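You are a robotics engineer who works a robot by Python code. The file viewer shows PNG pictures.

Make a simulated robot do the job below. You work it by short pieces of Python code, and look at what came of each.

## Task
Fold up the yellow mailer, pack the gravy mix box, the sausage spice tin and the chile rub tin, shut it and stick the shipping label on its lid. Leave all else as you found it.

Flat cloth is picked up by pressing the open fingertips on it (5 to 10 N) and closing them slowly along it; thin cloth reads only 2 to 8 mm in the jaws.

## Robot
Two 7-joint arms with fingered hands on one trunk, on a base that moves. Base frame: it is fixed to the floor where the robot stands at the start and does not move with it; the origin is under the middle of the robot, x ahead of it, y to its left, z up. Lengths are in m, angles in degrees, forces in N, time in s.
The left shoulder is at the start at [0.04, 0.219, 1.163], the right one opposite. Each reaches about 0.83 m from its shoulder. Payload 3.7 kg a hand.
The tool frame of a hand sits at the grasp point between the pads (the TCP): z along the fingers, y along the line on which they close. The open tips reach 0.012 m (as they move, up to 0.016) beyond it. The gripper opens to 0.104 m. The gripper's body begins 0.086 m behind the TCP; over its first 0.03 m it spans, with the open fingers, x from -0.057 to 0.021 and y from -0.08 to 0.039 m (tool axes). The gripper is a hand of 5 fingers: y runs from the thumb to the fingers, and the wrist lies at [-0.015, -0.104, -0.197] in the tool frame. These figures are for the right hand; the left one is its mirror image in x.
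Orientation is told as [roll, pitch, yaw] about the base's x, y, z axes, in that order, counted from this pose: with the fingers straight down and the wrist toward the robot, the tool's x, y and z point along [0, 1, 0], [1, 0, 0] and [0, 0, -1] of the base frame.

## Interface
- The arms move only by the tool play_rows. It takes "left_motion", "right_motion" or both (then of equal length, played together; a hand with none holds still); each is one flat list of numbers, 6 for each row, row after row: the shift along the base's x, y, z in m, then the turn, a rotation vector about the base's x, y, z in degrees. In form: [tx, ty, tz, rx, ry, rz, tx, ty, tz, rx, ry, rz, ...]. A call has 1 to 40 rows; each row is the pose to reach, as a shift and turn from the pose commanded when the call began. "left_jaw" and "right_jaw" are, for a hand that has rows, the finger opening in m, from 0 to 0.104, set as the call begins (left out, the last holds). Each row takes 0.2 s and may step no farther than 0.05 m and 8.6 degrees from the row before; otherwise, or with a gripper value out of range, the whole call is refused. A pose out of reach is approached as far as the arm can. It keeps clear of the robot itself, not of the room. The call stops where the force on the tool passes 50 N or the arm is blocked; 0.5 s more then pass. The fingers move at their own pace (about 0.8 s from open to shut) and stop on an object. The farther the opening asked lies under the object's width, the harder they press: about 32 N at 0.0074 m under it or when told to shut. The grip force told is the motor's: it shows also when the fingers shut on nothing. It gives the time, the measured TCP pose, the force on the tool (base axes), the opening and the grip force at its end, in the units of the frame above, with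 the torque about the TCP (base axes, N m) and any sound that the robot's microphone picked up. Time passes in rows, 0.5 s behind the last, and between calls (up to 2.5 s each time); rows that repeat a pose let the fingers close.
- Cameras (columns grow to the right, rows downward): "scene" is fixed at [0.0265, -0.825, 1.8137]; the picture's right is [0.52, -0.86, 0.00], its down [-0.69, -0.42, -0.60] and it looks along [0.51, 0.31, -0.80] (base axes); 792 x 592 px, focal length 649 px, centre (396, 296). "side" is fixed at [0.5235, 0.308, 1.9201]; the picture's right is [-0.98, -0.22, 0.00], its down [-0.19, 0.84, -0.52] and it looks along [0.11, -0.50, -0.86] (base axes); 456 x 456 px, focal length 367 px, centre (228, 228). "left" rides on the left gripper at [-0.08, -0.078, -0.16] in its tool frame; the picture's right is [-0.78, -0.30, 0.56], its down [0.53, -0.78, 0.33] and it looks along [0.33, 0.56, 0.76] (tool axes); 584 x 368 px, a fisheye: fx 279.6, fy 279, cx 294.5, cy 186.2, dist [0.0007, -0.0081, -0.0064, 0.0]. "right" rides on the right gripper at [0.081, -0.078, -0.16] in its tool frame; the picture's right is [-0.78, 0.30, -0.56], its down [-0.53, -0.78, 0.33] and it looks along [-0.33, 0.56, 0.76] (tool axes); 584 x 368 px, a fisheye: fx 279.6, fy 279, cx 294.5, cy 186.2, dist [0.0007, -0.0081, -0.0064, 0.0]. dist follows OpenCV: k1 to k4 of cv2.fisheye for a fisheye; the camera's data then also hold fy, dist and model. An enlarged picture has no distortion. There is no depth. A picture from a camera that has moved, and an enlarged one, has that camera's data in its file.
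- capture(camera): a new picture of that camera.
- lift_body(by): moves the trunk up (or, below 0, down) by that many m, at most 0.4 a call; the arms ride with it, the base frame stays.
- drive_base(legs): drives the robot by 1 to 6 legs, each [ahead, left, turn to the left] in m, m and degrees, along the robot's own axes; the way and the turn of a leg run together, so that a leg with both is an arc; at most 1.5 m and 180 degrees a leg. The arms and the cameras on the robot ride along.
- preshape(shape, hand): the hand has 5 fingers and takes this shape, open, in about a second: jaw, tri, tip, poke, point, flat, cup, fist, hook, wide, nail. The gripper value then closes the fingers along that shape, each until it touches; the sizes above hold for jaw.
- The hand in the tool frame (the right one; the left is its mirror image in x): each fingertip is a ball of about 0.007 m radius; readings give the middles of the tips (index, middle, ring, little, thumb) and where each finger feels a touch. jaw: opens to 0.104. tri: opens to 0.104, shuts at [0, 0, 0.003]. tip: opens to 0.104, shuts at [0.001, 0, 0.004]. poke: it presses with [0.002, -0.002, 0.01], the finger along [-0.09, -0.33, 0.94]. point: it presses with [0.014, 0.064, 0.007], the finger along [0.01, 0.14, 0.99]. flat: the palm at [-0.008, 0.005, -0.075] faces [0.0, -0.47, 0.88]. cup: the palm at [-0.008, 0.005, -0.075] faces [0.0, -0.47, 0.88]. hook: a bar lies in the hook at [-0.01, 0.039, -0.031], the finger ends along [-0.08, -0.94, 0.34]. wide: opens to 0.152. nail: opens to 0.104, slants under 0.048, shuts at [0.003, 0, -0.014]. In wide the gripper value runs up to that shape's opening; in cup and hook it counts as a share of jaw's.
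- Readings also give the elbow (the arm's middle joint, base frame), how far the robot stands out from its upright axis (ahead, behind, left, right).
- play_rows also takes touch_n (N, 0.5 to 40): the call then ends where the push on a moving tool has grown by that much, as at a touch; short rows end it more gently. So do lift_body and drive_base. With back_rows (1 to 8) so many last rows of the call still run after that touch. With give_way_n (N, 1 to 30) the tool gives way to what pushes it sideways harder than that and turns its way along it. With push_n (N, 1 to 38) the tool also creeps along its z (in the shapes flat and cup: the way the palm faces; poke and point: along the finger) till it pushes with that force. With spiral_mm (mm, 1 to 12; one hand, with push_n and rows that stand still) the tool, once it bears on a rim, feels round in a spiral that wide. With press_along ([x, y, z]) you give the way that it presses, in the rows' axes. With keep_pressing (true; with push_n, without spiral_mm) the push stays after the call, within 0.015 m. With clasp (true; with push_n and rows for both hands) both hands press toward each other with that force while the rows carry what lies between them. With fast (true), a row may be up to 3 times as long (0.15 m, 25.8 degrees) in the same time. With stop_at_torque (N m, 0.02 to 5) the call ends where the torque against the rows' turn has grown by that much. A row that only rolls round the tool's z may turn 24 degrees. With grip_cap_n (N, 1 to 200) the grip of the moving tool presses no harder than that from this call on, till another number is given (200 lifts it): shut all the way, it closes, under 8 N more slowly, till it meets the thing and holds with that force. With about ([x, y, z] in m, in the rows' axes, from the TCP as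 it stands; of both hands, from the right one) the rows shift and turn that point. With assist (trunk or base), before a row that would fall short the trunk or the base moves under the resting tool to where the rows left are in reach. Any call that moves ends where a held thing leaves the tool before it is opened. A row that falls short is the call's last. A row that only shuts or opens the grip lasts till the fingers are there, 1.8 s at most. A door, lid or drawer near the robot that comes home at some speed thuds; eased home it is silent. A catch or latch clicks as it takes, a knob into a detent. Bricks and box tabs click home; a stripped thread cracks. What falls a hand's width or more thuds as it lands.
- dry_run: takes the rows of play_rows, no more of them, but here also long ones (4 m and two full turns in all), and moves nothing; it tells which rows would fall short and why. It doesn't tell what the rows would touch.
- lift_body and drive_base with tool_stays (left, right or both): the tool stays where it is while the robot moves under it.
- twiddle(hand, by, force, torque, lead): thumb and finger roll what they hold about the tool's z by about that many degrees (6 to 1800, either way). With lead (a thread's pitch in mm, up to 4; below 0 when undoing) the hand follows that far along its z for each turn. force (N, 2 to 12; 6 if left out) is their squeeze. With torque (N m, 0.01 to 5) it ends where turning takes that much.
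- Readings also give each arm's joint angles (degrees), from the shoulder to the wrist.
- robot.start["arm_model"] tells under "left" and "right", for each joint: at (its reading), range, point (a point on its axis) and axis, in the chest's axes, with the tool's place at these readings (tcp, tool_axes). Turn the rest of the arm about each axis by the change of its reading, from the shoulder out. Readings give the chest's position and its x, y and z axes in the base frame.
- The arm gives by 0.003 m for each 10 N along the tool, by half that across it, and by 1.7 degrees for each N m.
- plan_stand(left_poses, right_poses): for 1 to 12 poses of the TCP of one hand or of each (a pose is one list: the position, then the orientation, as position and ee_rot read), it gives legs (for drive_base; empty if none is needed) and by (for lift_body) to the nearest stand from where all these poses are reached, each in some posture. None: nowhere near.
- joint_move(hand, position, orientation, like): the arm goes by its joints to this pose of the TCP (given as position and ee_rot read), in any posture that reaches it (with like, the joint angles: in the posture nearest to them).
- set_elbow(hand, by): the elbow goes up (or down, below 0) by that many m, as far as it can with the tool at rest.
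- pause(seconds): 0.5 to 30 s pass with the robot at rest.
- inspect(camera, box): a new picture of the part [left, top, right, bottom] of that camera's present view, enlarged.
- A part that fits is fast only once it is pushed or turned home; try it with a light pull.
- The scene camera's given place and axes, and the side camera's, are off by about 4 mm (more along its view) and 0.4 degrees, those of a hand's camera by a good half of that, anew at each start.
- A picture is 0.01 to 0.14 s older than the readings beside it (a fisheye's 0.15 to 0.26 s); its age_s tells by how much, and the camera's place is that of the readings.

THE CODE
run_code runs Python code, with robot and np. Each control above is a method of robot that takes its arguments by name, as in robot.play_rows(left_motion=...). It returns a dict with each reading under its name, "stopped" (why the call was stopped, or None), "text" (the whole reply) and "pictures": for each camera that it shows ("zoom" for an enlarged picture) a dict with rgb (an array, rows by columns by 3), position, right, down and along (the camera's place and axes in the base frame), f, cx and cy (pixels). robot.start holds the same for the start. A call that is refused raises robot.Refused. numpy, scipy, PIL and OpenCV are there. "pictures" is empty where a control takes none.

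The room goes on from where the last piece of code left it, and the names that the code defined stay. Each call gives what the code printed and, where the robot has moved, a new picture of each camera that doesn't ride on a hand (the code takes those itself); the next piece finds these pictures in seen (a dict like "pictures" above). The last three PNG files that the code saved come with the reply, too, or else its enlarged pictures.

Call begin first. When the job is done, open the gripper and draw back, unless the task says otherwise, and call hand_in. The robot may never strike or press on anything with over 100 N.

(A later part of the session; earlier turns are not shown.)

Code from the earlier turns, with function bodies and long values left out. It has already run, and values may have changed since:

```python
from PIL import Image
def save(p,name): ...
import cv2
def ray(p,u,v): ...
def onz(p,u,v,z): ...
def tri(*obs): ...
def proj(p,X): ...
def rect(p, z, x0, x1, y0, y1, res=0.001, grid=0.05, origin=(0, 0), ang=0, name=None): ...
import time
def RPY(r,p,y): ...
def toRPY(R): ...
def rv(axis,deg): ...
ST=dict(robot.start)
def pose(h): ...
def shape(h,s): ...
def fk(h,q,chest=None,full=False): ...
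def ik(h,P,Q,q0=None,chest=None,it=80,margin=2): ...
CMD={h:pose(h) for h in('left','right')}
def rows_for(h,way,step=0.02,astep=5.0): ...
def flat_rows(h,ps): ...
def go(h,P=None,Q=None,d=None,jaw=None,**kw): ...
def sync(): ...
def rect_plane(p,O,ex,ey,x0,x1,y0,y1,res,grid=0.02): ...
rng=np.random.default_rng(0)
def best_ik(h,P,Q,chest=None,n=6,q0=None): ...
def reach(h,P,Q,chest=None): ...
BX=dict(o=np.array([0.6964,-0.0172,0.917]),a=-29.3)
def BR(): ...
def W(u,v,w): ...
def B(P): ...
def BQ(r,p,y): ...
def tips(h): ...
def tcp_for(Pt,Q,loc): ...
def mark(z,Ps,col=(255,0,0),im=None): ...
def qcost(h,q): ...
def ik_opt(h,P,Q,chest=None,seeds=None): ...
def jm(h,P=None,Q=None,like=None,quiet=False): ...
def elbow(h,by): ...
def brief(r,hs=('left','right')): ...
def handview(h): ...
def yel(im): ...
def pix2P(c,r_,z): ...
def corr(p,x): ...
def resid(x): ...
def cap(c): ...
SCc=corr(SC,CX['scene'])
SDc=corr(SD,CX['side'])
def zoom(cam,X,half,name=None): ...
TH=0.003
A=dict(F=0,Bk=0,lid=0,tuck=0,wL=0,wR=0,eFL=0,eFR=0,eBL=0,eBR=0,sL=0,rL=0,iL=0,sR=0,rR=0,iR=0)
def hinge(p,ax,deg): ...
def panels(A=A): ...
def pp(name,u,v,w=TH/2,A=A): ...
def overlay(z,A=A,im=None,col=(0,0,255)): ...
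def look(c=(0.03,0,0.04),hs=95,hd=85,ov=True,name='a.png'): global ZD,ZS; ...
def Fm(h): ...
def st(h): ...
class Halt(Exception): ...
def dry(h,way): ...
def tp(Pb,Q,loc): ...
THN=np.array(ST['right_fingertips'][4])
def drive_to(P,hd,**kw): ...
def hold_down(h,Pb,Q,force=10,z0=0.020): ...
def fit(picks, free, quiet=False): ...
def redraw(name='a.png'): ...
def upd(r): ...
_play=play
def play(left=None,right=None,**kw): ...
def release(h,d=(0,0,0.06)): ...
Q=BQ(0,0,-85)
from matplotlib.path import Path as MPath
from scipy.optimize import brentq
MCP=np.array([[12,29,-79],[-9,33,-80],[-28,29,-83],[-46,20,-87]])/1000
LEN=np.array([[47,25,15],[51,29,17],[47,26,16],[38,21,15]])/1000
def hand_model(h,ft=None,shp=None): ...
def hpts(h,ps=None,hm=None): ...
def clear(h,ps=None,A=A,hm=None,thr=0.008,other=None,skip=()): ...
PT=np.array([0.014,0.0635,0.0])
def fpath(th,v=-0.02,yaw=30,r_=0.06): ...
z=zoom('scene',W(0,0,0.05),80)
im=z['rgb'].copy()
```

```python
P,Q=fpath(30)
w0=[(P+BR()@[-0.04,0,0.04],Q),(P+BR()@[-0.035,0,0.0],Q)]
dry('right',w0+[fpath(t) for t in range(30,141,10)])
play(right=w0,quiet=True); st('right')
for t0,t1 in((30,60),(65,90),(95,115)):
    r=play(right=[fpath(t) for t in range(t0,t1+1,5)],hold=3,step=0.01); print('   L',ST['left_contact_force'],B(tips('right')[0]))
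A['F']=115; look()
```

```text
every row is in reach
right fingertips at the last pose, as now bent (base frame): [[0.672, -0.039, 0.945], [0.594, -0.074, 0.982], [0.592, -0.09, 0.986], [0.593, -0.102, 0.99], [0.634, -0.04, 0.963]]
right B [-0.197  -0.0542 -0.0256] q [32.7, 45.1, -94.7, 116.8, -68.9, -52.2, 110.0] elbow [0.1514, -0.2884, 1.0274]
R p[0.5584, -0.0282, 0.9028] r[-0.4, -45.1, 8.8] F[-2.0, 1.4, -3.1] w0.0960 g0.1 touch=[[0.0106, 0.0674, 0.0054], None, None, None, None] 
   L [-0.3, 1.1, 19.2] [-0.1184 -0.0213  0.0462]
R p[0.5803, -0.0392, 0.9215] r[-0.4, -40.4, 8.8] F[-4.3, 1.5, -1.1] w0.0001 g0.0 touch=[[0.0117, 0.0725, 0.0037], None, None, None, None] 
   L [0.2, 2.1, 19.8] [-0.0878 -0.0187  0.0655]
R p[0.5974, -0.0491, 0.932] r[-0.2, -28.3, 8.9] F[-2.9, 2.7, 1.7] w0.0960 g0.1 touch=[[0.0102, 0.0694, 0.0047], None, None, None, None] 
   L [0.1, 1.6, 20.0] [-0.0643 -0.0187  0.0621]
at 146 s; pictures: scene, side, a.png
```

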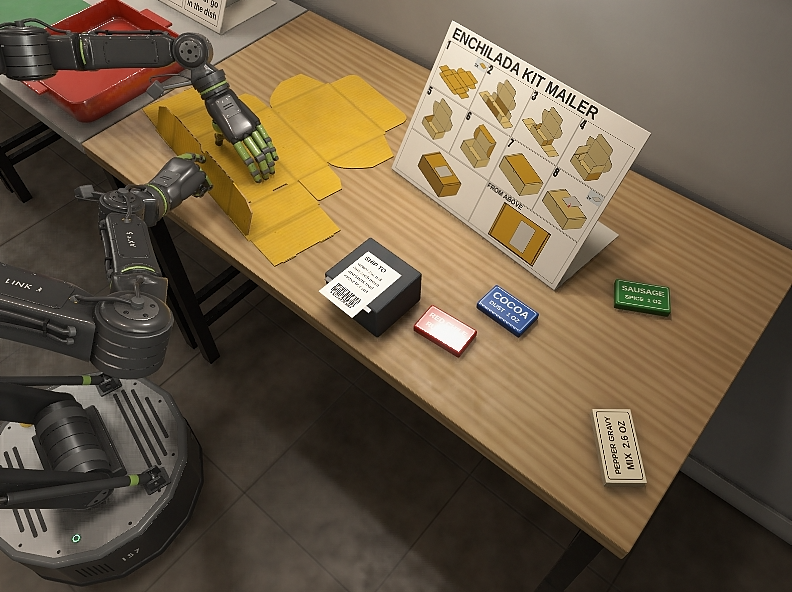

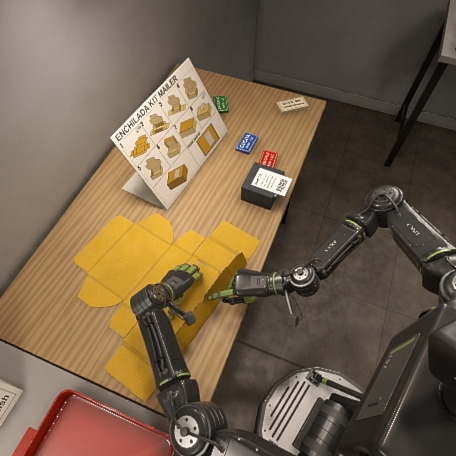

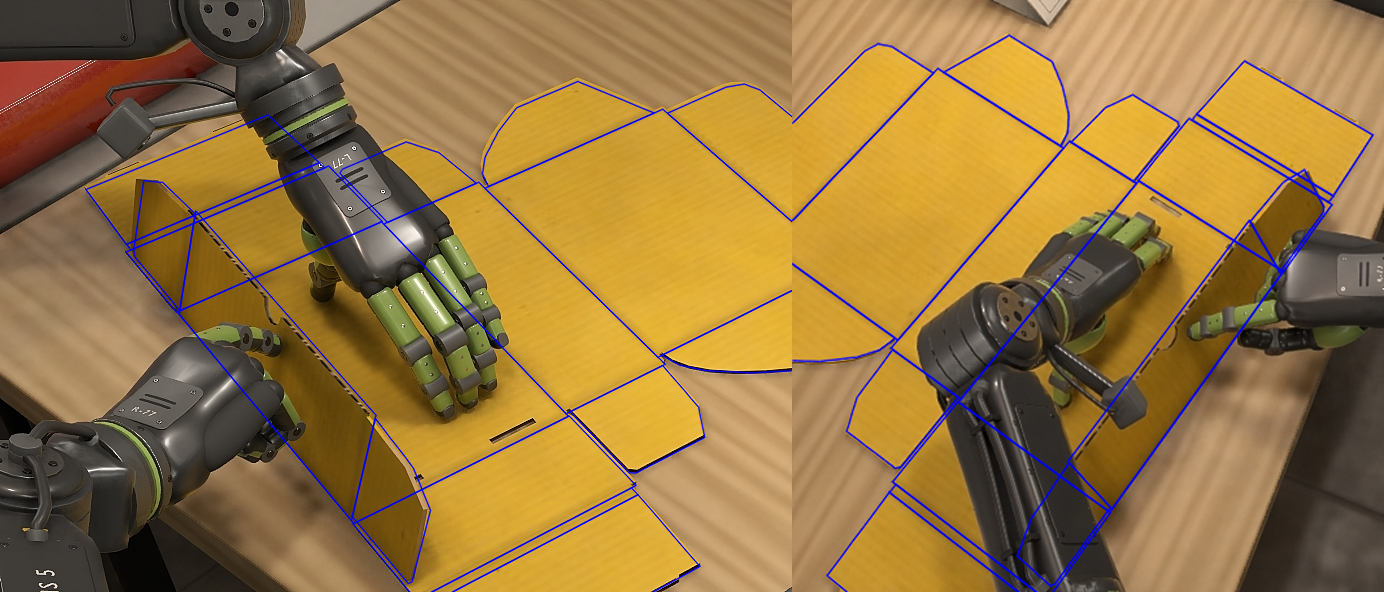

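```python
from scipy.ndimage import map_coordinates
from scipy.optimize import minimize
def edge_samples(A,names=None):
    T,poly=panels(A); out=[]
    for n in T:
        if names and n not in names: continue
        pl=np.array(poly[n])
        for i in range(len(pl)):
            a,b=pl[i],pl[(i+1)%len(pl)]; L=np.linalg.norm(b-a); k=max(1,int(L/0.004))
            for t in (np.arange(k)+.5)/k: out.append((n,np.r_[a+(b-a)*t,TH/2,1],np.r_[(b-a)/L,0,0]))
    return out
def visible(z,Pw,A):
    o=np.array(z['position']); T,poly=panels(A); ob=B(o); Pb=(Pw-BX['o'])@BR(); vis=np.ones(len(Pw),bool)
    for n in T:
        Ti=np.linalg.inv(T[n]); q=Pb@Ti[:3,:3].T+Ti[:3,3]; c=Ti[:3,:3]@ob+Ti[:3,3]
        t=(TH/2-c[2])/(q[:,2]-c[2]+1e-12); X=c+t[:,None]*(q-c); pl=np.array(poly[n]); ab=np.roll(pl,-1,0)-pl; rel=X[:,None,:2]-pl
        cr=ab[:,0]*rel[...,1]-ab[:,1]*rel[...,0]; ins=(cr>=0).all(1)|(cr<=0).all(1)
        vis&=~(ins&(t>0)&((1-t)*np.linalg.norm(q-c,axis=1)>0.008))
    for h in('left','right'):
        P,rad,_=hpts(h); el=np.array(ST[h+'_elbow']); wr=P[_=='wrist'][0]
        P=np.vstack([P[::2],np.linspace(wr,el,12)]); rad=np.r_[rad[::2],[0.05]*12]
        keep=np.linalg.norm(P-o,axis=1)>rad+0.02; P=P[keep];rad=rad[keep]
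        d=Pw-o; L=np.linalg.norm(d,axis=1); d=d/L[:,None]; s=(P-o)@d.T
        perp=np.sqrt(np.maximum(0,((P-o)**2).sum(1)[:,None]-s**2)); vis&=~((perp<rad[:,None]+0.003)&(s<L)&(s>0)).any(0)
    uv=proj(z,Pw); H,Wd=z['rgb'].shape[:2]; return vis&(uv[:,0]>3)&(uv[:,0]<Wd-4)&(uv[:,1]>3)&(uv[:,1]<H-4)
def grads(z):
    if '_g' not in z:
        im=cv2.GaussianBlur(np.log(z['rgb'].astype(np.float32)+30),(0,0),1.0)
        gx=cv2.Sobel(im,cv2.CV_32F,1,0)/8;gy=cv2.Sobel(im,cv2.CV_32F,0,1)/8
        z['_g']=[cv2.GaussianBlur(np.minimum(m,0.004),(0,0),1.3) for m in((gx*gx).sum(-1),(gx*gy).sum(-1)*0,(gy*gy).sum(-1))]
        mag=(gx*gx+gy*gy).sum(-1); sc=np.minimum(1,0.004/(mag+1e-9))
        z['_g']=[cv2.GaussianBlur(m*sc,(0,0),1.3) for m in((gx*gx).sum(-1),(gx*gy).sum(-1),(gy*gy).sum(-1))]
    return z['_g']
KIDS=dict(F=['F','eFL','eFR'],Bk=['Bk','eBL','eBR','lid','wL','wR','tuck'],lid=['lid','wL','wR','tuck'],sL=['sL','rL','iL'],sR=['sR','rR','iR'],rL=['rL','iL'],rR=['rR','iR'])
def world_s(S,A):
    T,_=panels(A); P=np.array([(T[n]@p)[:3] for n,p,d in S]); D=np.array([(T[n]@d)[:3] for n,p,d in S]); return P@BR().T+BX['o'],D@BR().T
def score(zs,S,vis=None):
    P,D=world_s(S,A); tot=0
    for k,z in enumerate(zs):
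        v=visible(z,P,A) if vis is None else vis[k]
        if not v.any(): continue
        uv=proj(z,P[v]); t=proj(z,P[v]+D[v]*0.001)-uv; t/=np.linalg.norm(t,axis=1)[:,None]+1e-9; nx,ny=-t[:,1],t[:,0]
        g=[map_coordinates(m,[uv[:,1],uv[:,0]],order=1,mode='nearest') for m in grads(z)]
        e=nx*nx*g[0]+2*nx*ny*g[1]+ny*ny*g[2]; e2=g[0]+g[2]-e
        tot+=np.sqrt(np.maximum(0,e-e2)).sum()
    return tot
def scan(n,lo,hi,zs=None,names=None,stp=1.5):
    zs=zs or [ZS,ZD]; S=edge_samples(A,names or KIDS.get(n,[n])); xs=np.arange(lo,hi+.1,stp); sc=[]
    for x in xs: A[n]=x; sc.append(score(zs,S))
    sc=np.array(sc); k=sc.argmax(); A[n]=float(xs[k]); far=np.abs(xs-xs[k])>6
    print('%s=%.1f (score %.1f, next %.1f)'%(n,xs[k],sc[k],sc[far].max() if far.any() else 0),end='; '); return A[n]
def refit(free=('x','y','a'),zs=None,names=None,sig=2.0,n=3):
    zs=zs or [ZS,ZD]; S=edge_samples(A,names); P,_=world_s(S,A); vis=[visible(z,P,A) for z in zs]
    def get(): return np.array([BX['o'][0]*1000 if n=='x' else BX['o'][1]*1000 if n=='y' else BX['a']*3 if n=='a' else A[n] for n in free])
    def put(x):
        for n,v in zip(free,x):
            if n=='x':BX['o'][0]=v/1000
            elif n=='y':BX['o'][1]=v/1000
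            elif n=='a':BX['a']=v/3
            else:A[n]=v
    def f(x): put(x); return -score(zs,S,vis)
    x0=get(); best=(f(x0),x0); s0=best[0]
    for k in range(n):
        xi=x0+(rng.normal(size=len(x0))*sig if k else 0)
        s=minimize(f,xi,method='Nelder-Mead',options=dict(initial_simplex=np.vstack([xi,xi+np.eye(len(xi))*sig]),xatol=.1,fatol=.01,maxfev=60*len(xi)))
        if s.fun<best[0]: best=(s.fun,s.x)
    put(best[1]); print('refit',{n:round(float(v/(3 if n=='a' else 1)),1) for n,v in zip(free,best[1])},'moved',np.round(best[1]-x0,1),'score %.1f->%.1f'%(-s0,-best[0]))
scan('F',100,125)
play(right=[fpath(t) for t in range(110,69,-5)],quiet=True); go('right',d=BR()@[-0.03,0,0.01],quiet=True)
upd(robot.pause(seconds=2)); look(); t=time.time(); scan('F',60,110); refit(); redraw(); print(time.time()-t)
```

```text
F=110.5 (score 16.7, next 9.5); F=76.5 (score 25.1, next 17.9); refit {'x': 717.6, 'y': -30.8, 'a': -21.7} moved [1.1 2.  0.2] score 92.0->95.4
3.5289454460144043
at 152 s; pictures: scene, side, a.png
```

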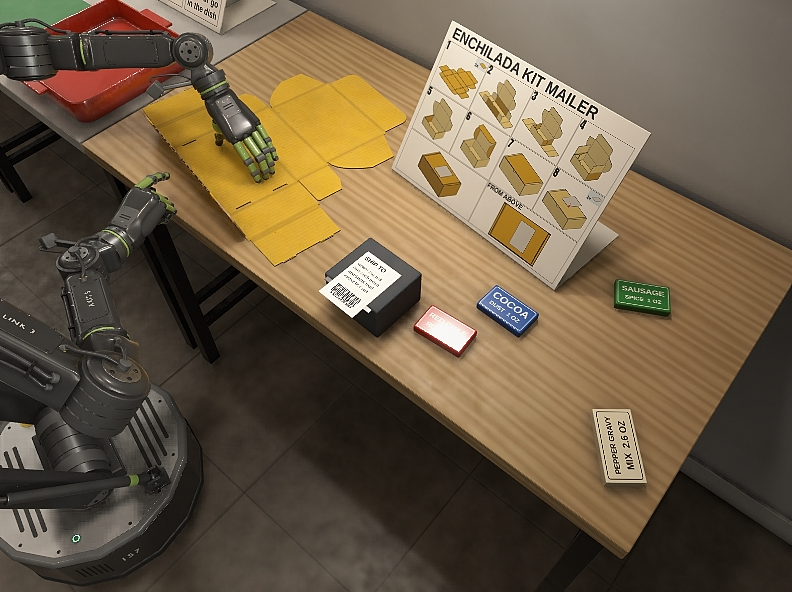

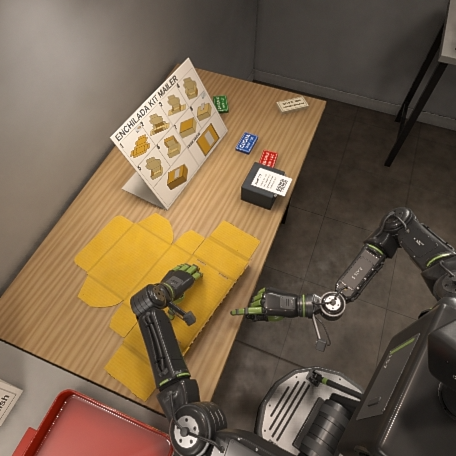

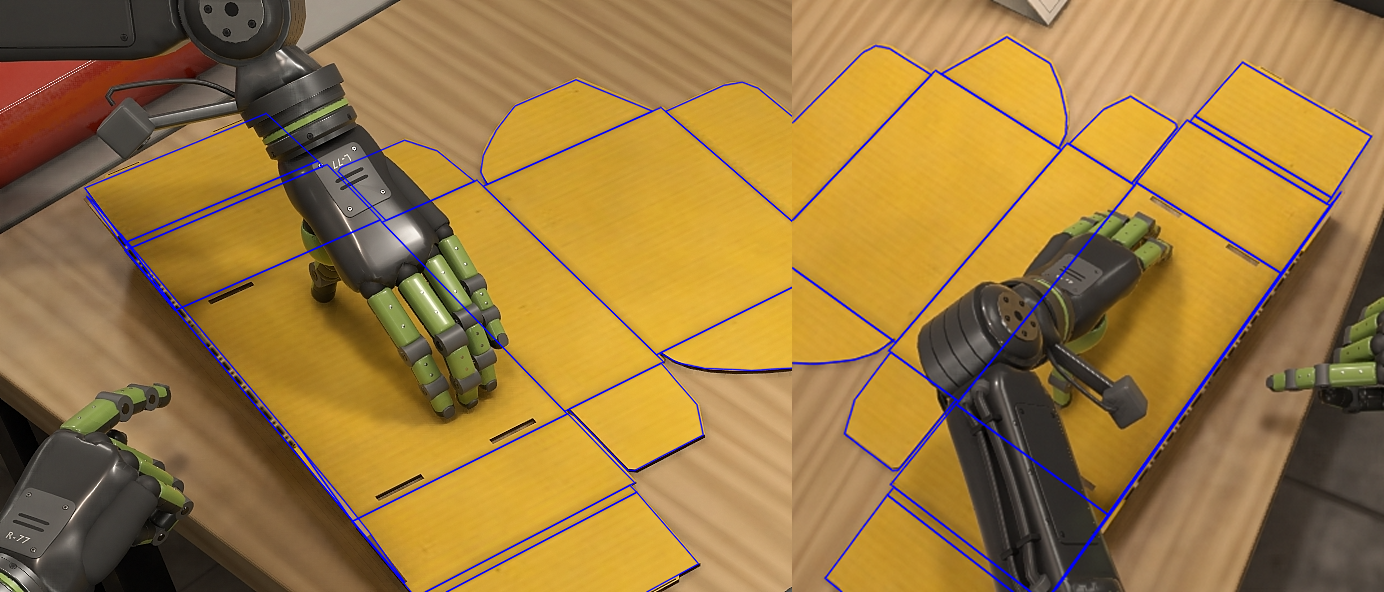

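```python
TA=np.array([np.cos(np.radians(-9.6)),np.sin(np.radians(-9.6)),0]);TB=np.cross([0,0,1],TA);T0=np.array([0.606,0.282,0.9])
def Tf(P): d=np.array(P)-T0; return np.array([d@TA,d@TB,d[2]])
for nm,uv,z_ in [('printer front-left bottom',(326,278),0.93),('card left',(392,168),0.9),('dish',(191,62),0.9),('dish2',(80,122),0.9)]: print(nm,Tf(onz(SCc,*uv,z_)))
print('printer (side cam)',Tf(onz(SDc,241.5,197,0.9)),Tf(onz(SDc,270,210,0.9)))
go('right',d=BR()@[-0.06,-0.14,0.10],Q=BQ(0,-25,40),quiet=True); st('right')
def slide(h,o_new,a_new,force=7,n=None):
    p,R=CMD[h]; pb=B(p); Rb=BR().T@R; o0,a0=BX['o'].copy(),BX['a']; way=[]
    n=n or max(3,int(np.ceil(max(np.linalg.norm(o_new-o0)/0.006,abs(a_new-a0)/1.5))))
    for s in np.arange(1,n+1)/n:
        BX['o']=o0+(o_new-o0)*s;BX['a']=a0+(a_new-a0)*s; way.append((W(*pb),BR()@Rb))
    return play(**{h:way},push_n=force,press_along=[0,0,-1],keep_pressing=True,step=0.03)
go('left',push_n=7,press_along=[0,0,-1],keep_pressing=True,hold=4)
slide('left',T0+0.05*TA-0.31*TB,-9.6); st('left')
look(hs=110,hd=100); refit(sig=4,n=5); redraw()
```

```text
printer front-left bottom [ 0.0603 -0.6549  0.03  ]
card left [ 0.3668 -0.5406 -0.    ]
dish [0.3339 0.057  0.    ]
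dish2 [0.0375 0.0649 0.    ]
printer (side cam) [ 0.1524 -0.6908 -0.    ] [ 0.0447 -0.6765 -0.    ]
right B [-0.2281 -0.1974  0.1205] q [79.1, 87.5, -99.3, 143.8, 34.7, -21.8, 43.9] elbow [0.0206, -0.3433, 1.2209]
L p[0.7273, -0.0407, 0.9031] r[0.2, -0.9, -106.6] F[1.8, -0.4, 8.1] w0.1335 g0.0 touch=[None, [0.0089, 0.0776, 0.0023], None, None, [0.0003, -0.0732, -0.0012]] 
L p[0.6184, -0.0377, 0.9048] r[0.0, -0.1, -95.0] F[2.9, 0.9, 7.3] w0.1314 g0.1 touch=[None, [0.0089, 0.0782, 0.0012], None, None, [-0.0007, -0.0734, -0.0003]] 
left B [ 0.0155 -0.0032  0.0048] q [61.9, 24.7, -73.0, 88.3, 72.8, -56.9, -14.1] elbow [0.5875, 0.358, 1.0928]
refit {'x': 611.2, 'y': -3.9, 'a': -15.3} moved [  7.6  28.1 -17.2] score 24.8->41.5
at 160 s; pictures: scene, side, a.png
```

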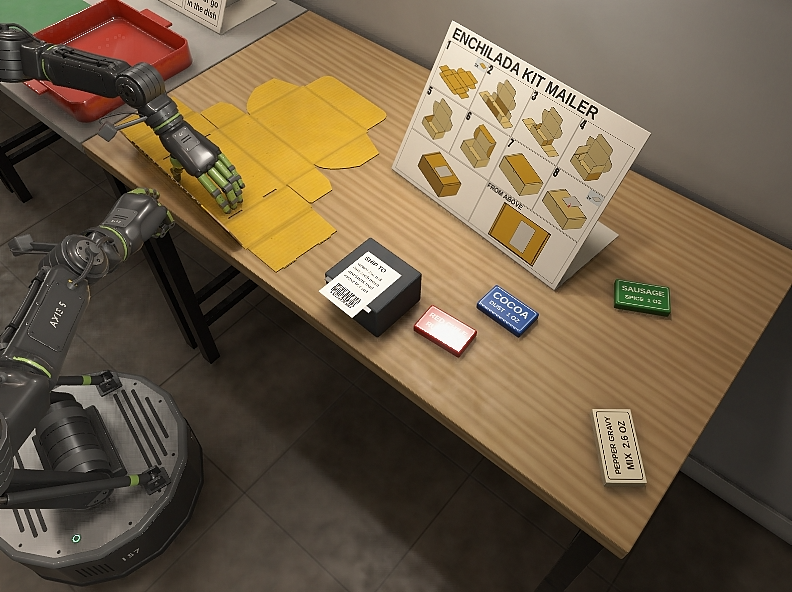

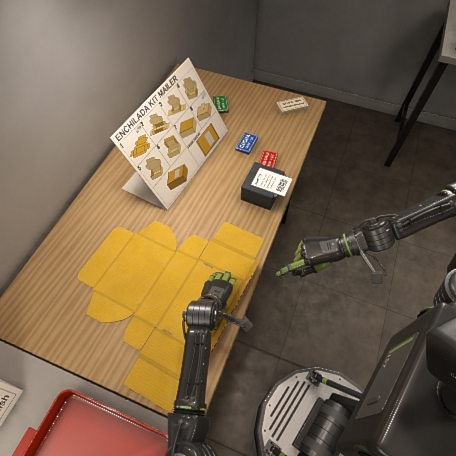

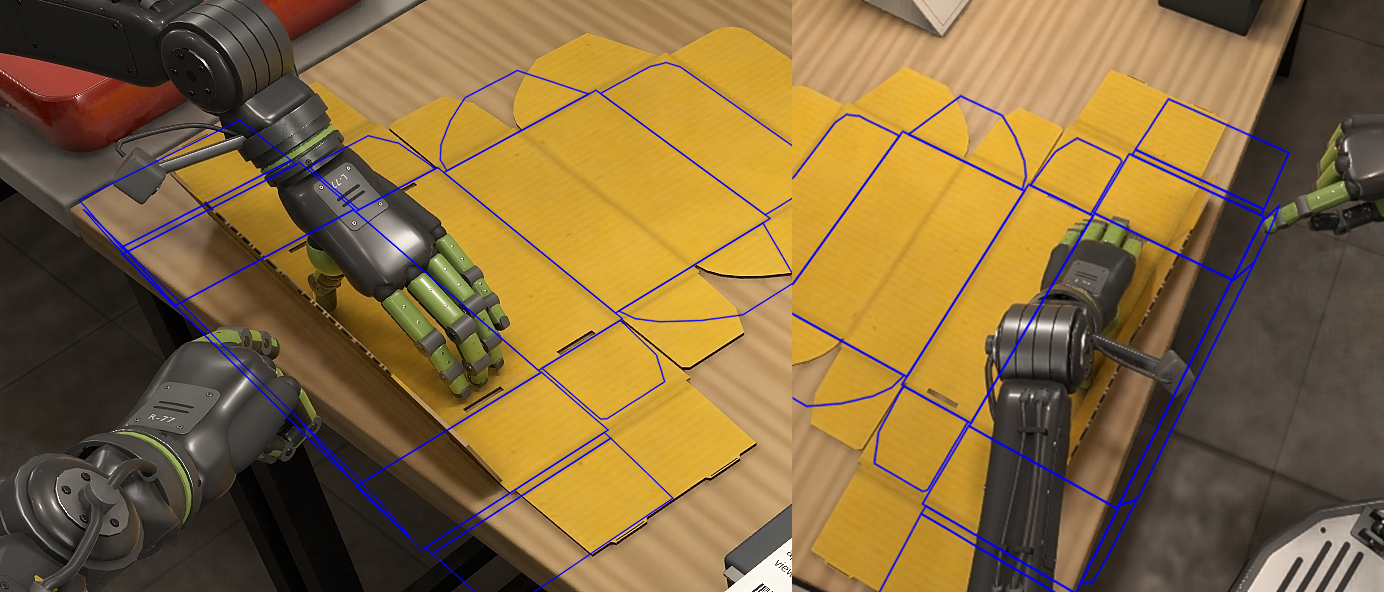

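```python
fit([('base',(-.041,-.1135),(484,399)),('base',(.041,-.1135),(576,342)),('iR',(.0712,-.279),(755,444)),('iR',(-.0712,-.279),(592,554)),('iR',(.0712,-.279),(1111,70)),('base',(.041,.1135),(942,398))],['x','y','a'])
refit(('x','y','a','F')); redraw(); print(Tf(BX['o']),[B(t) for t in tips('left')])
```

```text
{'x': np.float64(680.2), 'y': np.float64(-25.4), 'a': np.float64(-15.3)} res mm [-1.   0.  -0.4  0.2  0.4 -0.4  0.   0.2 -0.3 -0.1 -0.1 -0.9]
refit {'x': 680.9, 'y': -24.1, 'a': -15.2, 'F': 72.9} moved [ 0.7  1.3  0.3 -3.6] score 91.8->99.4
[ 0.1249 -0.2893  0.    ] [array([-0.0495, -0.1029,  0.0124]), array([-0.034 , -0.1017,  0.0114]), array([-0.0167, -0.098 ,  0.0143]), array([-0.0001, -0.0917,  0.036 ]), array([-0.0698,  0.0378,  0.0103])]
at 160 s; pictures: a.png
```

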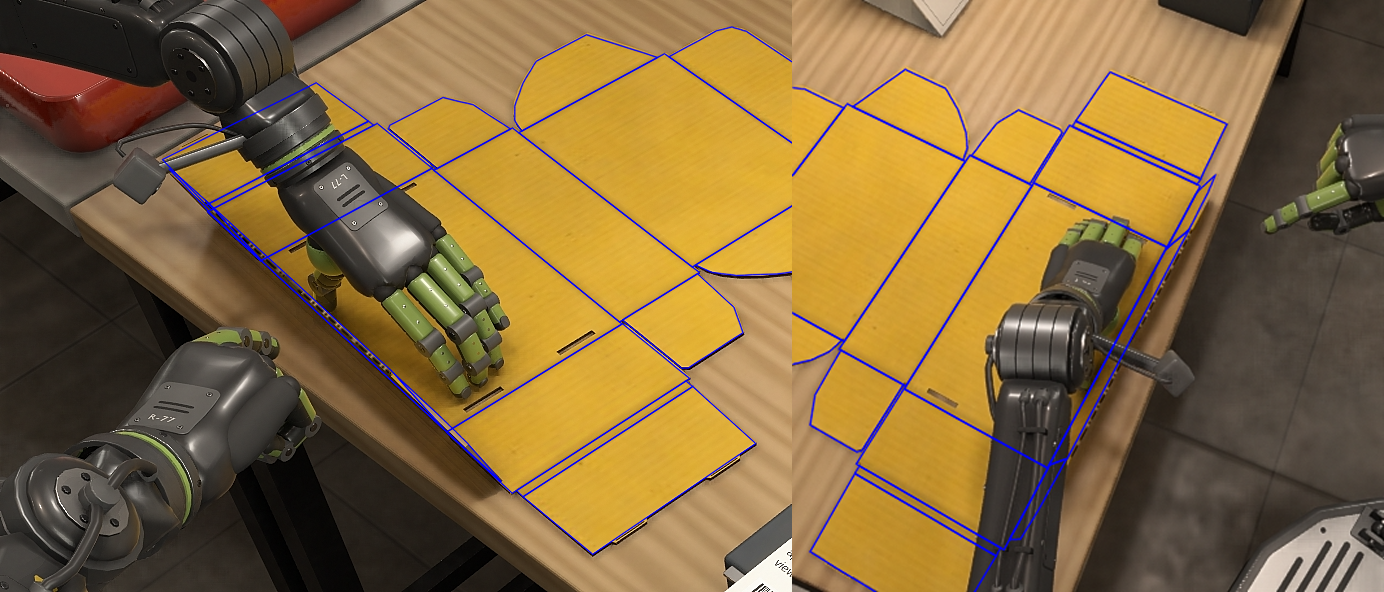

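```python
release('left',(0,0,0.012))
ft=np.array(ST['left_fingertips']); print(ft[0],ft[4])
Q=BQ(0,0,-92.3); mid=(ft[0]+ft[4])/2
go('left',*tp((-0.06,-0.0,0.017),Q,mid),step=0.01,quiet=True)
go('left',*tp((-0.0715,-0.0,0.017),Q,mid),step=0.005); print([B(t) for t in tips('left')[[0,4]]])
def drag(h,o_new,a_new,**kw):
    p,R=CMD[h]; pb=B(p); Rb=BR().T@R; o0,a0=BX['o'].copy(),BX['a']; way=[]
    n=max(3,int(np.ceil(max(np.linalg.norm(o_new-o0)/0.006,abs(a_new-a0)/1.5))))
    for s in np.arange(1,n+1)/n:
        BX['o']=o0+(o_new-o0)*s;BX['a']=a0+(a_new-a0)*s; way.append((W(*pb),BR()@Rb))
    return play(**{h:way},step=0.03,**kw)
drag('left',T0+0.05*TA-0.30*TB,-9.6); st('left')
look(hs=110,hd=100); refit(sig=4,n=5); redraw(); print(Tf(BX['o']))
```

```text
[-0.0059  0.0735 -0.0075] [ 0.0006 -0.0722 -0.0059]
L p[0.6135, -0.0051, 0.9093] r[0.1, 0.0, -106.9] F[0.1, -0.9, 0.0] w0.1345 g0.0 touch=[[-0.0119, 0.0741, -0.0045], None, None, None, None] 
[array([-0.0781, -0.0726,  0.0168]), array([-0.0668,  0.0748,  0.016 ])]
L p[0.5364, -0.009, 0.9102] r[-0.1, 0.2, -101.9] F[0.9, 0.4, -0.2] w0.1369 g0.0 touch=[None, None, None, None, [-0.0066, -0.0761, -0.0063]] 
left B [-0.0701  0.0015  0.0102] q [59.1, 29.3, -75.1, 105.7, 68.4, -59.2, -7.4] elbow [0.5794, 0.382, 1.0884]
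refit {'x': 604.2, 'y': -25.1, 'a': -14.7} moved [ -1.   -2.9 -15.3] score 40.8->98.7
[ 0.0495 -0.3031  0.    ]
at 167 s; pictures: scene, side, a.png
```

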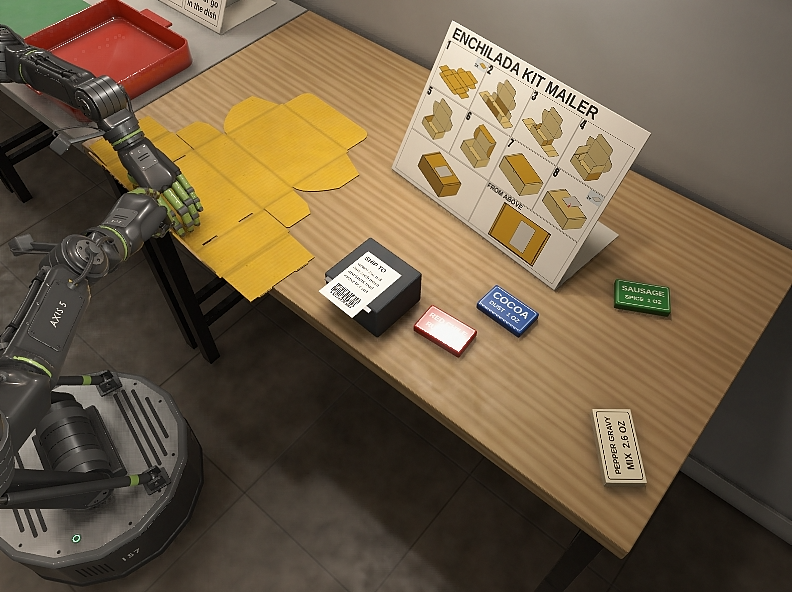

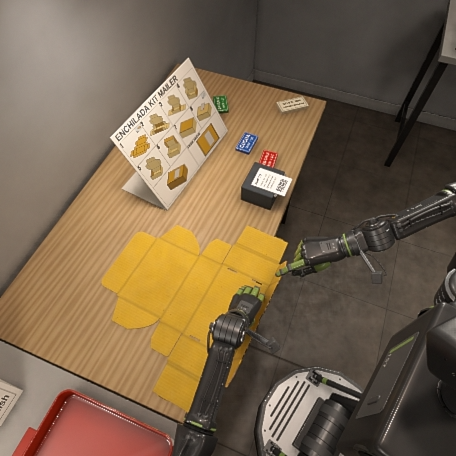

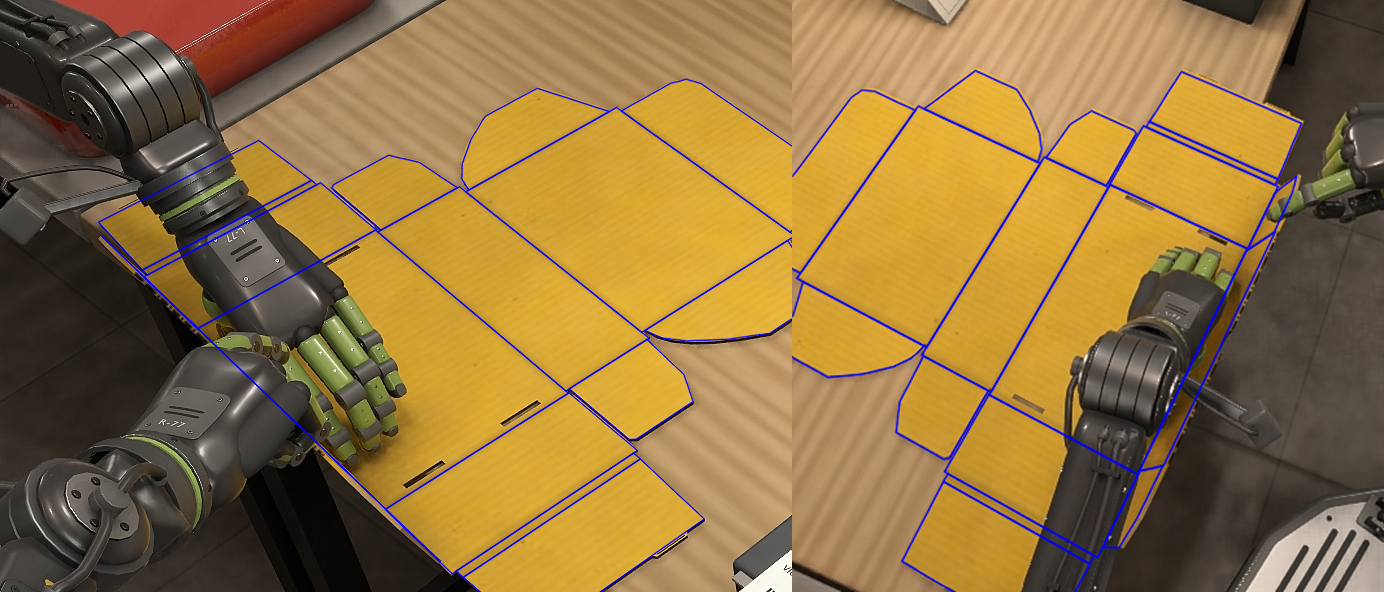

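```python
def mind(h,ps,A,hm,skip=()):
    P,rad,nms=hpts(h,ps,hm); Pb=(P-BX['o'])@BR(); T,poly=panels(A); best=(9,'')
    for n in T:
        if n in skip: continue
        Ti=np.linalg.inv(T[n]); q=Pb@Ti[:3,:3].T+Ti[:3,3]; pl=np.array(poly[n])
        ab=np.roll(pl,-1,0)-pl; rel=q[:,None,:2]-pl; t=np.clip((rel*ab).sum(-1)/(ab*ab).sum(-1),0,1)
        cr=ab[:,0]*rel[...,1]-ab[:,1]*rel[...,0]; ins=(cr>=0).all(1)|(cr<=0).all(1)
        d2=np.linalg.norm(q[:,None,:2]-(pl+t[...,None]*ab),axis=-1).min(1)*(~ins)
        d=np.hypot(d2,np.maximum(0,np.abs(q[:,2]-TH/2)-TH/2))-rad; k=d.argmin()
        if d[k]<best[0]: best=(d[k],nms[k]+'-'+n)
    return best
hm=hand_model('left'); ft=np.array(ST['left_fingertips']); mid=(ft[0]+ft[4])/2
A2=dict(A,Bk=132,lid=5); flat=('base','sL','rL','iL','sR','rR','iR'); res_=[]
for yaw in (-90,-75,-60):
  for roll in (-20,-30,-40):
    for u in (-0.04,-0.025,-0.01,0.005):
      for v in (0.0,0.05,0.1,0.14):
        Q=BQ(roll,0,yaw); d,w_=mind('left',tp((u,v,0.0105),Q,mid),A2,hm,flat); res_.append((round(d*1000),yaw,roll,u,v,w_))
for v in (0.0,0.05,0.1,0.14): print(sorted([r for r in res_ if r[4]==v],reverse=True)[:3])
```

```text
[(-10, -90, -40, 0.005, 0.0, 'th1-Bk'), (-11, -60, -20, -0.025, 0.0, 'palm-lid'), (-11, -60, -30, -0.025, 0.0, 'th1-lid')]
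[(-10, -90, -40, 0.005, 0.05, 'th1-Bk'), (-11, -60, -20, -0.025, 0.05, 'palm-lid'), (-11, -60, -30, -0.025, 0.05, 'th1-lid')]
[(-8, -60, -30, 0.005, 0.1, 'idx2-Bk'), (-8, -60, -40, 0.005, 0.1, 'idx2-Bk'), (-8, -60, -40, -0.01, 0.1, 'idx1-Bk')]
[(-8, -60, -20, 0.005, 0.14, 'idx2-Bk'), (-8, -60, -20, -0.01, 0.14, 'idx1-lid'), (-8, -60, -30, 0.005, 0.14, 'idx2-Bk')]
at 167 s; pictures: none, as the robot has not moved
```

```python
res_=[]
for yaw in (-90,-75,-60,-45):
  for roll in (20,30,40,50):
    for u in (-0.04,-0.025,-0.01,0.005,0.02):
      for v in (0.0,0.05,0.1,0.14):
        Q=BQ(roll,0,yaw); d,w_=mind('left',tp((u,v,0.0105),Q,mid),A2,hm,flat); res_.append((round(d*1000),yaw,roll,u,v,w_))
for v in (0.0,0.05,0.1,0.14): print(sorted([r for r in res_ if r[4]==v],reverse=True)[:4])
```

```text
[(-2, -90, 50, -0.01, 0.0, 'wrist-tuck'), (-7, -75, 50, -0.01, 0.0, 'lit3-lid'), (-8, -60, 50, -0.01, 0.0, 'lit1-lid'), (-9, -75, 40, -0.025, 0.0, 'wrist-tuck')]
[(0, -90, 50, -0.01, 0.05, 'palm-F'), (-5, -90, 40, -0.025, 0.05, 'flange-wL'), (-6, -75, 40, -0.025, 0.05, 'palm-lid'), (-7, -75, 50, -0.01, 0.05, 'lit3-lid')]
[(0, -90, 50, -0.01, 0.1, 'palm-eFL'), (-4, -90, 40, -0.025, 0.1, 'palm-lid'), (-6, -75, 40, -0.025, 0.1, 'palm-lid'), (-7, -75, 50, -0.01, 0.1, 'lit3-lid')]
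[(0, -90, 50, -0.01, 0.14, 'palm-eFL'), (-4, -90, 40, -0.025, 0.14, 'palm-wL'), (-6, -75, 40, -0.025, 0.14, 'palm-wL'), (-6, -90, 30, -0.04, 0.14, 'palm-wL')]
at 167 s; pictures: none, as the robot has not moved
```

```python
JAW=np.array([[0.006,0.059,0.003],[-0.011,0.059,0.004],[-0.028,0.06,0],[-0.043,0.057,-0.019],[0,-0.06,0.002]]); MIR=np.array([-1,1,1])
hm=hand_model('left',JAW*MIR,'jaw'); loc=(JAW*MIR)[1]; res_=[]
for yaw in (0,-15,-30):
  for pit in (0,-5,-10,-15):
    for u in (-0.04,-0.03,-0.02,-0.01):
        Q=BQ(0,pit,yaw); d,w_=mind('left',tp((u,0.02,0.0105),Q,loc),A2,hm,flat); res_.append((round(d*1000),yaw,pit,u,w_))
for u in (-0.04,-0.03,-0.02,-0.01): print(sorted([r for r in res_ if r[3]==u],reverse=True)[:5])
```

```text
[(13, 0, 0, -0.04, 'flange-tuck'), (11, 0, -5, -0.04, 'palm-F'), (9, -15, -5, -0.04, 'palm-F'), (9, -30, -5, -0.04, 'palm-F'), (7, -15, 0, -0.04, 'wrist-tuck')]
[(14, 0, -5, -0.03, 'palm-F'), (13, -15, -5, -0.03, 'palm-F'), (7, 0, -10, -0.03, 'palm-F'), (6, -15, -10, -0.03, 'palm-F'), (6, -30, -10, -0.03, 'palm-F')]
[(10, 0, -10, -0.02, 'palm-F'), (9, 0, -5, -0.02, 'th1-F'), (9, -15, -10, -0.02, 'palm-F'), (5, -15, -5, -0.02, 'wrist-tuck'), (4, -30, -10, -0.02, 'th1-F')]
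[(3, 0, -10, -0.01, 'th1-F'), (3, 0, -15, -0.01, 'palm-F'), (3, -15, -15, -0.01, 'palm-F'), (2, -15, -10, -0.01, 'th1-F'), (-1, 0, -5, -0.01, 'th1-F')]
at 167 s; pictures: none, as the robot has not moved
```

```python
go('left',d=BR()@[0.015,0,0.0],quiet=True); go('left',d=[0,0,0.13],quiet=True)
go('right',W(-0.10,-0.30,0.17),BQ(0,-15,40),quiet=True)
drive_to(W(-0.45,0.0,0),-6)
shape('left','jaw'); st('left'); st('right')
locL=(JAW*MIR)[1]; Q=BQ(0,-5,-12)
print(ik_opt('left',*tp((-0.028,0.02,0.0105),Q,locL)))
dry('left',[tp((-0.028,0.02,0.12),Q,locL),tp((-0.028,0.02,0.0105),Q,locL)])
shape('right','nail'); go('right',jaw=0.044,hold=4,quiet=True); print(ST['right_fingertips'])
Q=BQ(0,-8,52); print(ik_opt('right',*tp((0.18,-0.17,0.01),Q,THN)))
dry('right',[tp((0.18,-0.17,0.1),Q,THN),tp((0.18,-0.17,0.01),Q,THN)])
```

```text
base [0.1725, 0.095, -6.3] boxframe [-0.4481  0.0067] None [0.173, 0.0906, 1.2297]
left B [-0.0296  0.0474  0.139 ] q [72.2, 27.8, -66.5, 107.4, 80.9, -71.8, -3.3] elbow [0.5242, 0.4055, 1.1489]
right B [ 0.0173 -0.248   0.1706] q [87.8, 90.8, -86.5, 113.8, 118.9, -45.9, -37.5] elbow [0.1673, -0.4474, 1.2305]
(np.float64(2.500298442391527), array([ 14.9143,   4.3745, -51.6131, 124.8782,  -7.9888, -94.9562,  31.1374]))
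every row is in reach
left fingertips at the last pose, as now bent (base frame): [[0.572, -0.013, 0.912], [0.581, 0.002, 0.911], [0.589, 0.016, 0.915], [0.594, 0.033, 0.935], [0.471, 0.045, 0.903]]
[[0.0009, 0.0283, -0.0137], [-0.0084, -0.0036, -0.0473], [-0.0243, -0.007, -0.0549], [-0.0362, -0.0084, -0.0623], [0.0008, -0.0299, -0.0146]]
(np.float64(0.30595558613899887), array([ 40.2955,  11.4041,   8.056 ,  67.2322,  39.8657, -81.3777, -52.4556]))
every row is in reach
right fingertips at the last pose, as now bent (base frame): [[0.781, -0.199, 0.918], [0.757, -0.23, 0.946], [0.764, -0.245, 0.954], [0.769, -0.255, 0.961], [0.735, -0.234, 0.91]]
at 178 s; pictures: scene, side
```

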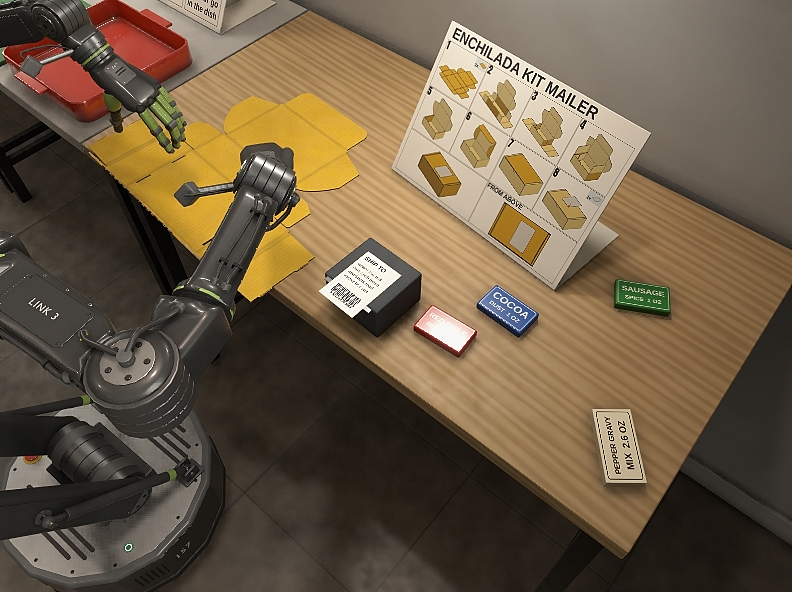

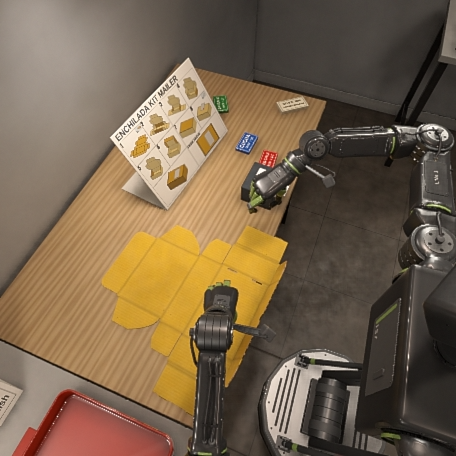

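```python
Q=BQ(0,-5,-12)
play(left=[tp((-0.028,0.02,0.13),Q,locL)],quiet=True); st('left')
play(left=[tp((-0.028,0.02,0.017),Q,locL)],quiet=True)
go('left',push_n=18,keep_pressing=True,press_along=[0,0,-1],hold=8); st('left'); print(clear('left',skip=('base',)))
THN=np.array([0.0008,-0.0292,-0.0147]); Q=BQ(0,-7,53); e=np.array([0.19,-0.157]); dn=np.array([0.6,0.8])
s0=e-dn*0.018
jm('right',*tp((s0[0],s0[1],0.12),Q,THN)); st('right')
play(right=[tp((s0[0],s0[1],0.016),Q,THN)],quiet=True)
go('right',push_n=2.5,press_along=[0,0,-1],hold=10); st('right'); print([B(t) for t in tips('right')[[4,0]]])
z=zoom('side',W(0.18,-0.16,0.01),38); z2=zoom('right',tips('right')[4],60)
Image.fromarray(np.hstack([cv2.resize(z['rgb'],(584,584)),z2['rgb']])).save('a.png')
```

```text
left B [-0.0901  0.0218  0.1294] q [67.8, 15.8, -74.6, 132.0, 35.2, -105.4, 76.4] elbow [0.5305, 0.3434, 1.1184]
L p[0.5253, 0.016, 0.907] r[0.0, -7.7, -26.7] F[-5.7, 4.8, 17.8] w0.0964 g0.2 touch=[None, [0.0096, 0.0627, 0.0106], None, None, None] 
left B [-0.0868  0.0197  0.007 ] q [56.2, 20.2, -90.8, 125.1, 12.6, -90.1, 79.1] elbow [0.4934, 0.372, 1.0593]
th3-table -11
R p[0.7585, -0.2199, 1.0101] r[0.0, -7.4, 38.3] F[0.0, 0.0, 0.0] w0.0422 g0.0 
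  q [50.0, 25.1, -10.8, 73.8, 56.2, -85.1, -34.9] wanted [ 51.  24. -10.  72.  55. -86. -36.]
right B [ 0.1986 -0.1494  0.1101] q [50.0, 25.1, -10.8, 73.8, 56.2, -85.1, -34.9] elbow [0.4058, -0.2871, 1.0581]
R p[0.7594, -0.2156, 0.8961] r[0.0, -6.7, 38.2] F[0.5, -0.3, 3.5] w0.0433 g0.0 touch=[None, None, None, None, [-0.0031, -0.0329, -0.0072]] 
right B [ 0.1984 -0.145  -0.0039] q [41.6, 22.6, -11.6, 66.0, 55.4, -72.8, -44.3] elbow [0.3834, -0.2668, 1.0248]
[array([ 0.1794, -0.1708,  0.0076]), array([ 0.2137, -0.1233,  0.013 ])]
at 196 s; pictures: scene, side, a.png
```

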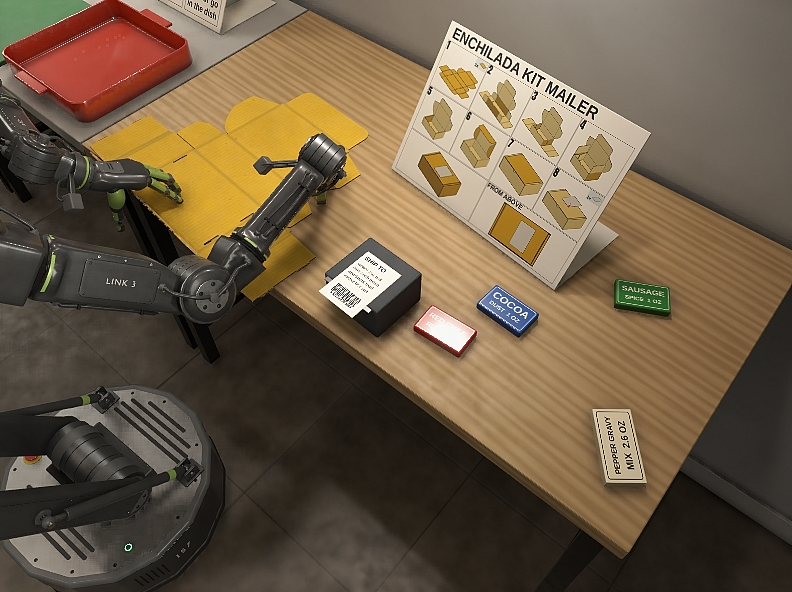

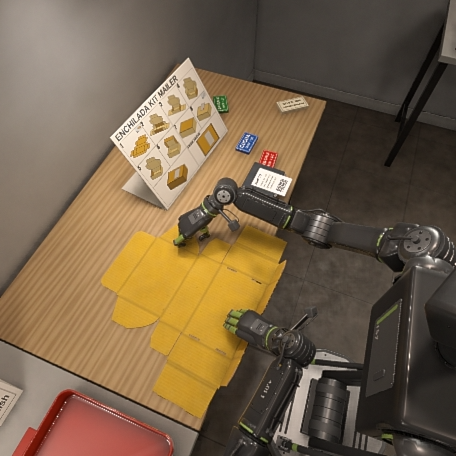

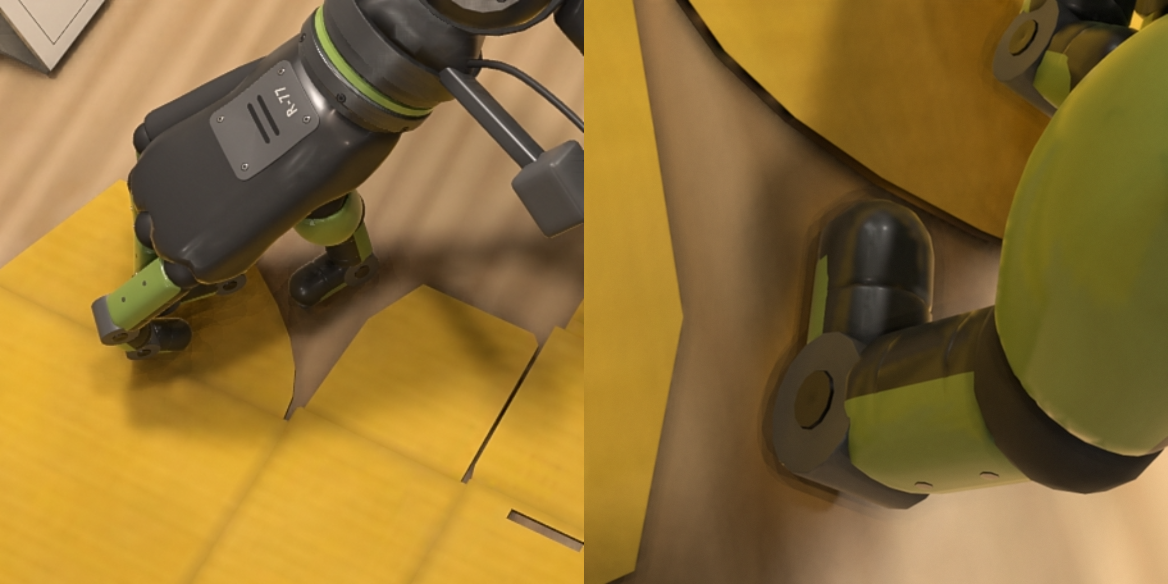

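```python
D3=BR()@np.r_[dn,0]
for k in range(3):
    r=go('right',d=D3*0.006,step=0.002,push_n=2.5,press_along=[0,0,-1],hold=2); print('   ',B(tips('right')[4]),ST['left_contact_force'])
z=zoom('side',W(0.18,-0.16,0.01),38); z2=zoom('right',tips('right')[4],60)
Image.fromarray(np.hstack([cv2.resize(z['rgb'],(584,584)),z2['rgb']])).save('a.png')
```

```text
R p[0.7637, -0.2127, 0.8965] r[0.1, -6.5, 38.4] F[-0.8, -0.7, 2.5] w0.0432 g0.1 touch=[None, None, None, None, [-0.002, -0.0336, -0.0074]] 
    [ 0.1819 -0.1648  0.0082] [1.0, -0.9, 17.0]
R p[0.7672, -0.2098, 0.8968] r[0.1, -6.5, 38.3] F[-2.8, -2.2, 1.4] w0.0440 g0.1 touch=[None, None, None, None, [-0.001, -0.0281, -0.0072]] 
    [ 0.1843 -0.1617  0.0087] [-0.4, -0.9, 17.7]
R p[0.772, -0.2059, 0.8963] r[0.1, -6.5, 38.3] F[-2.1, -2.3, 2.8] w0.0435 g0.0 touch=[None, None, None, None, [-0.0024, -0.0287, -0.0073]] 
    [ 0.188  -0.1567  0.0082] [1.6, 1.0, 17.4]
at 202 s; pictures: scene, side, a.png
```

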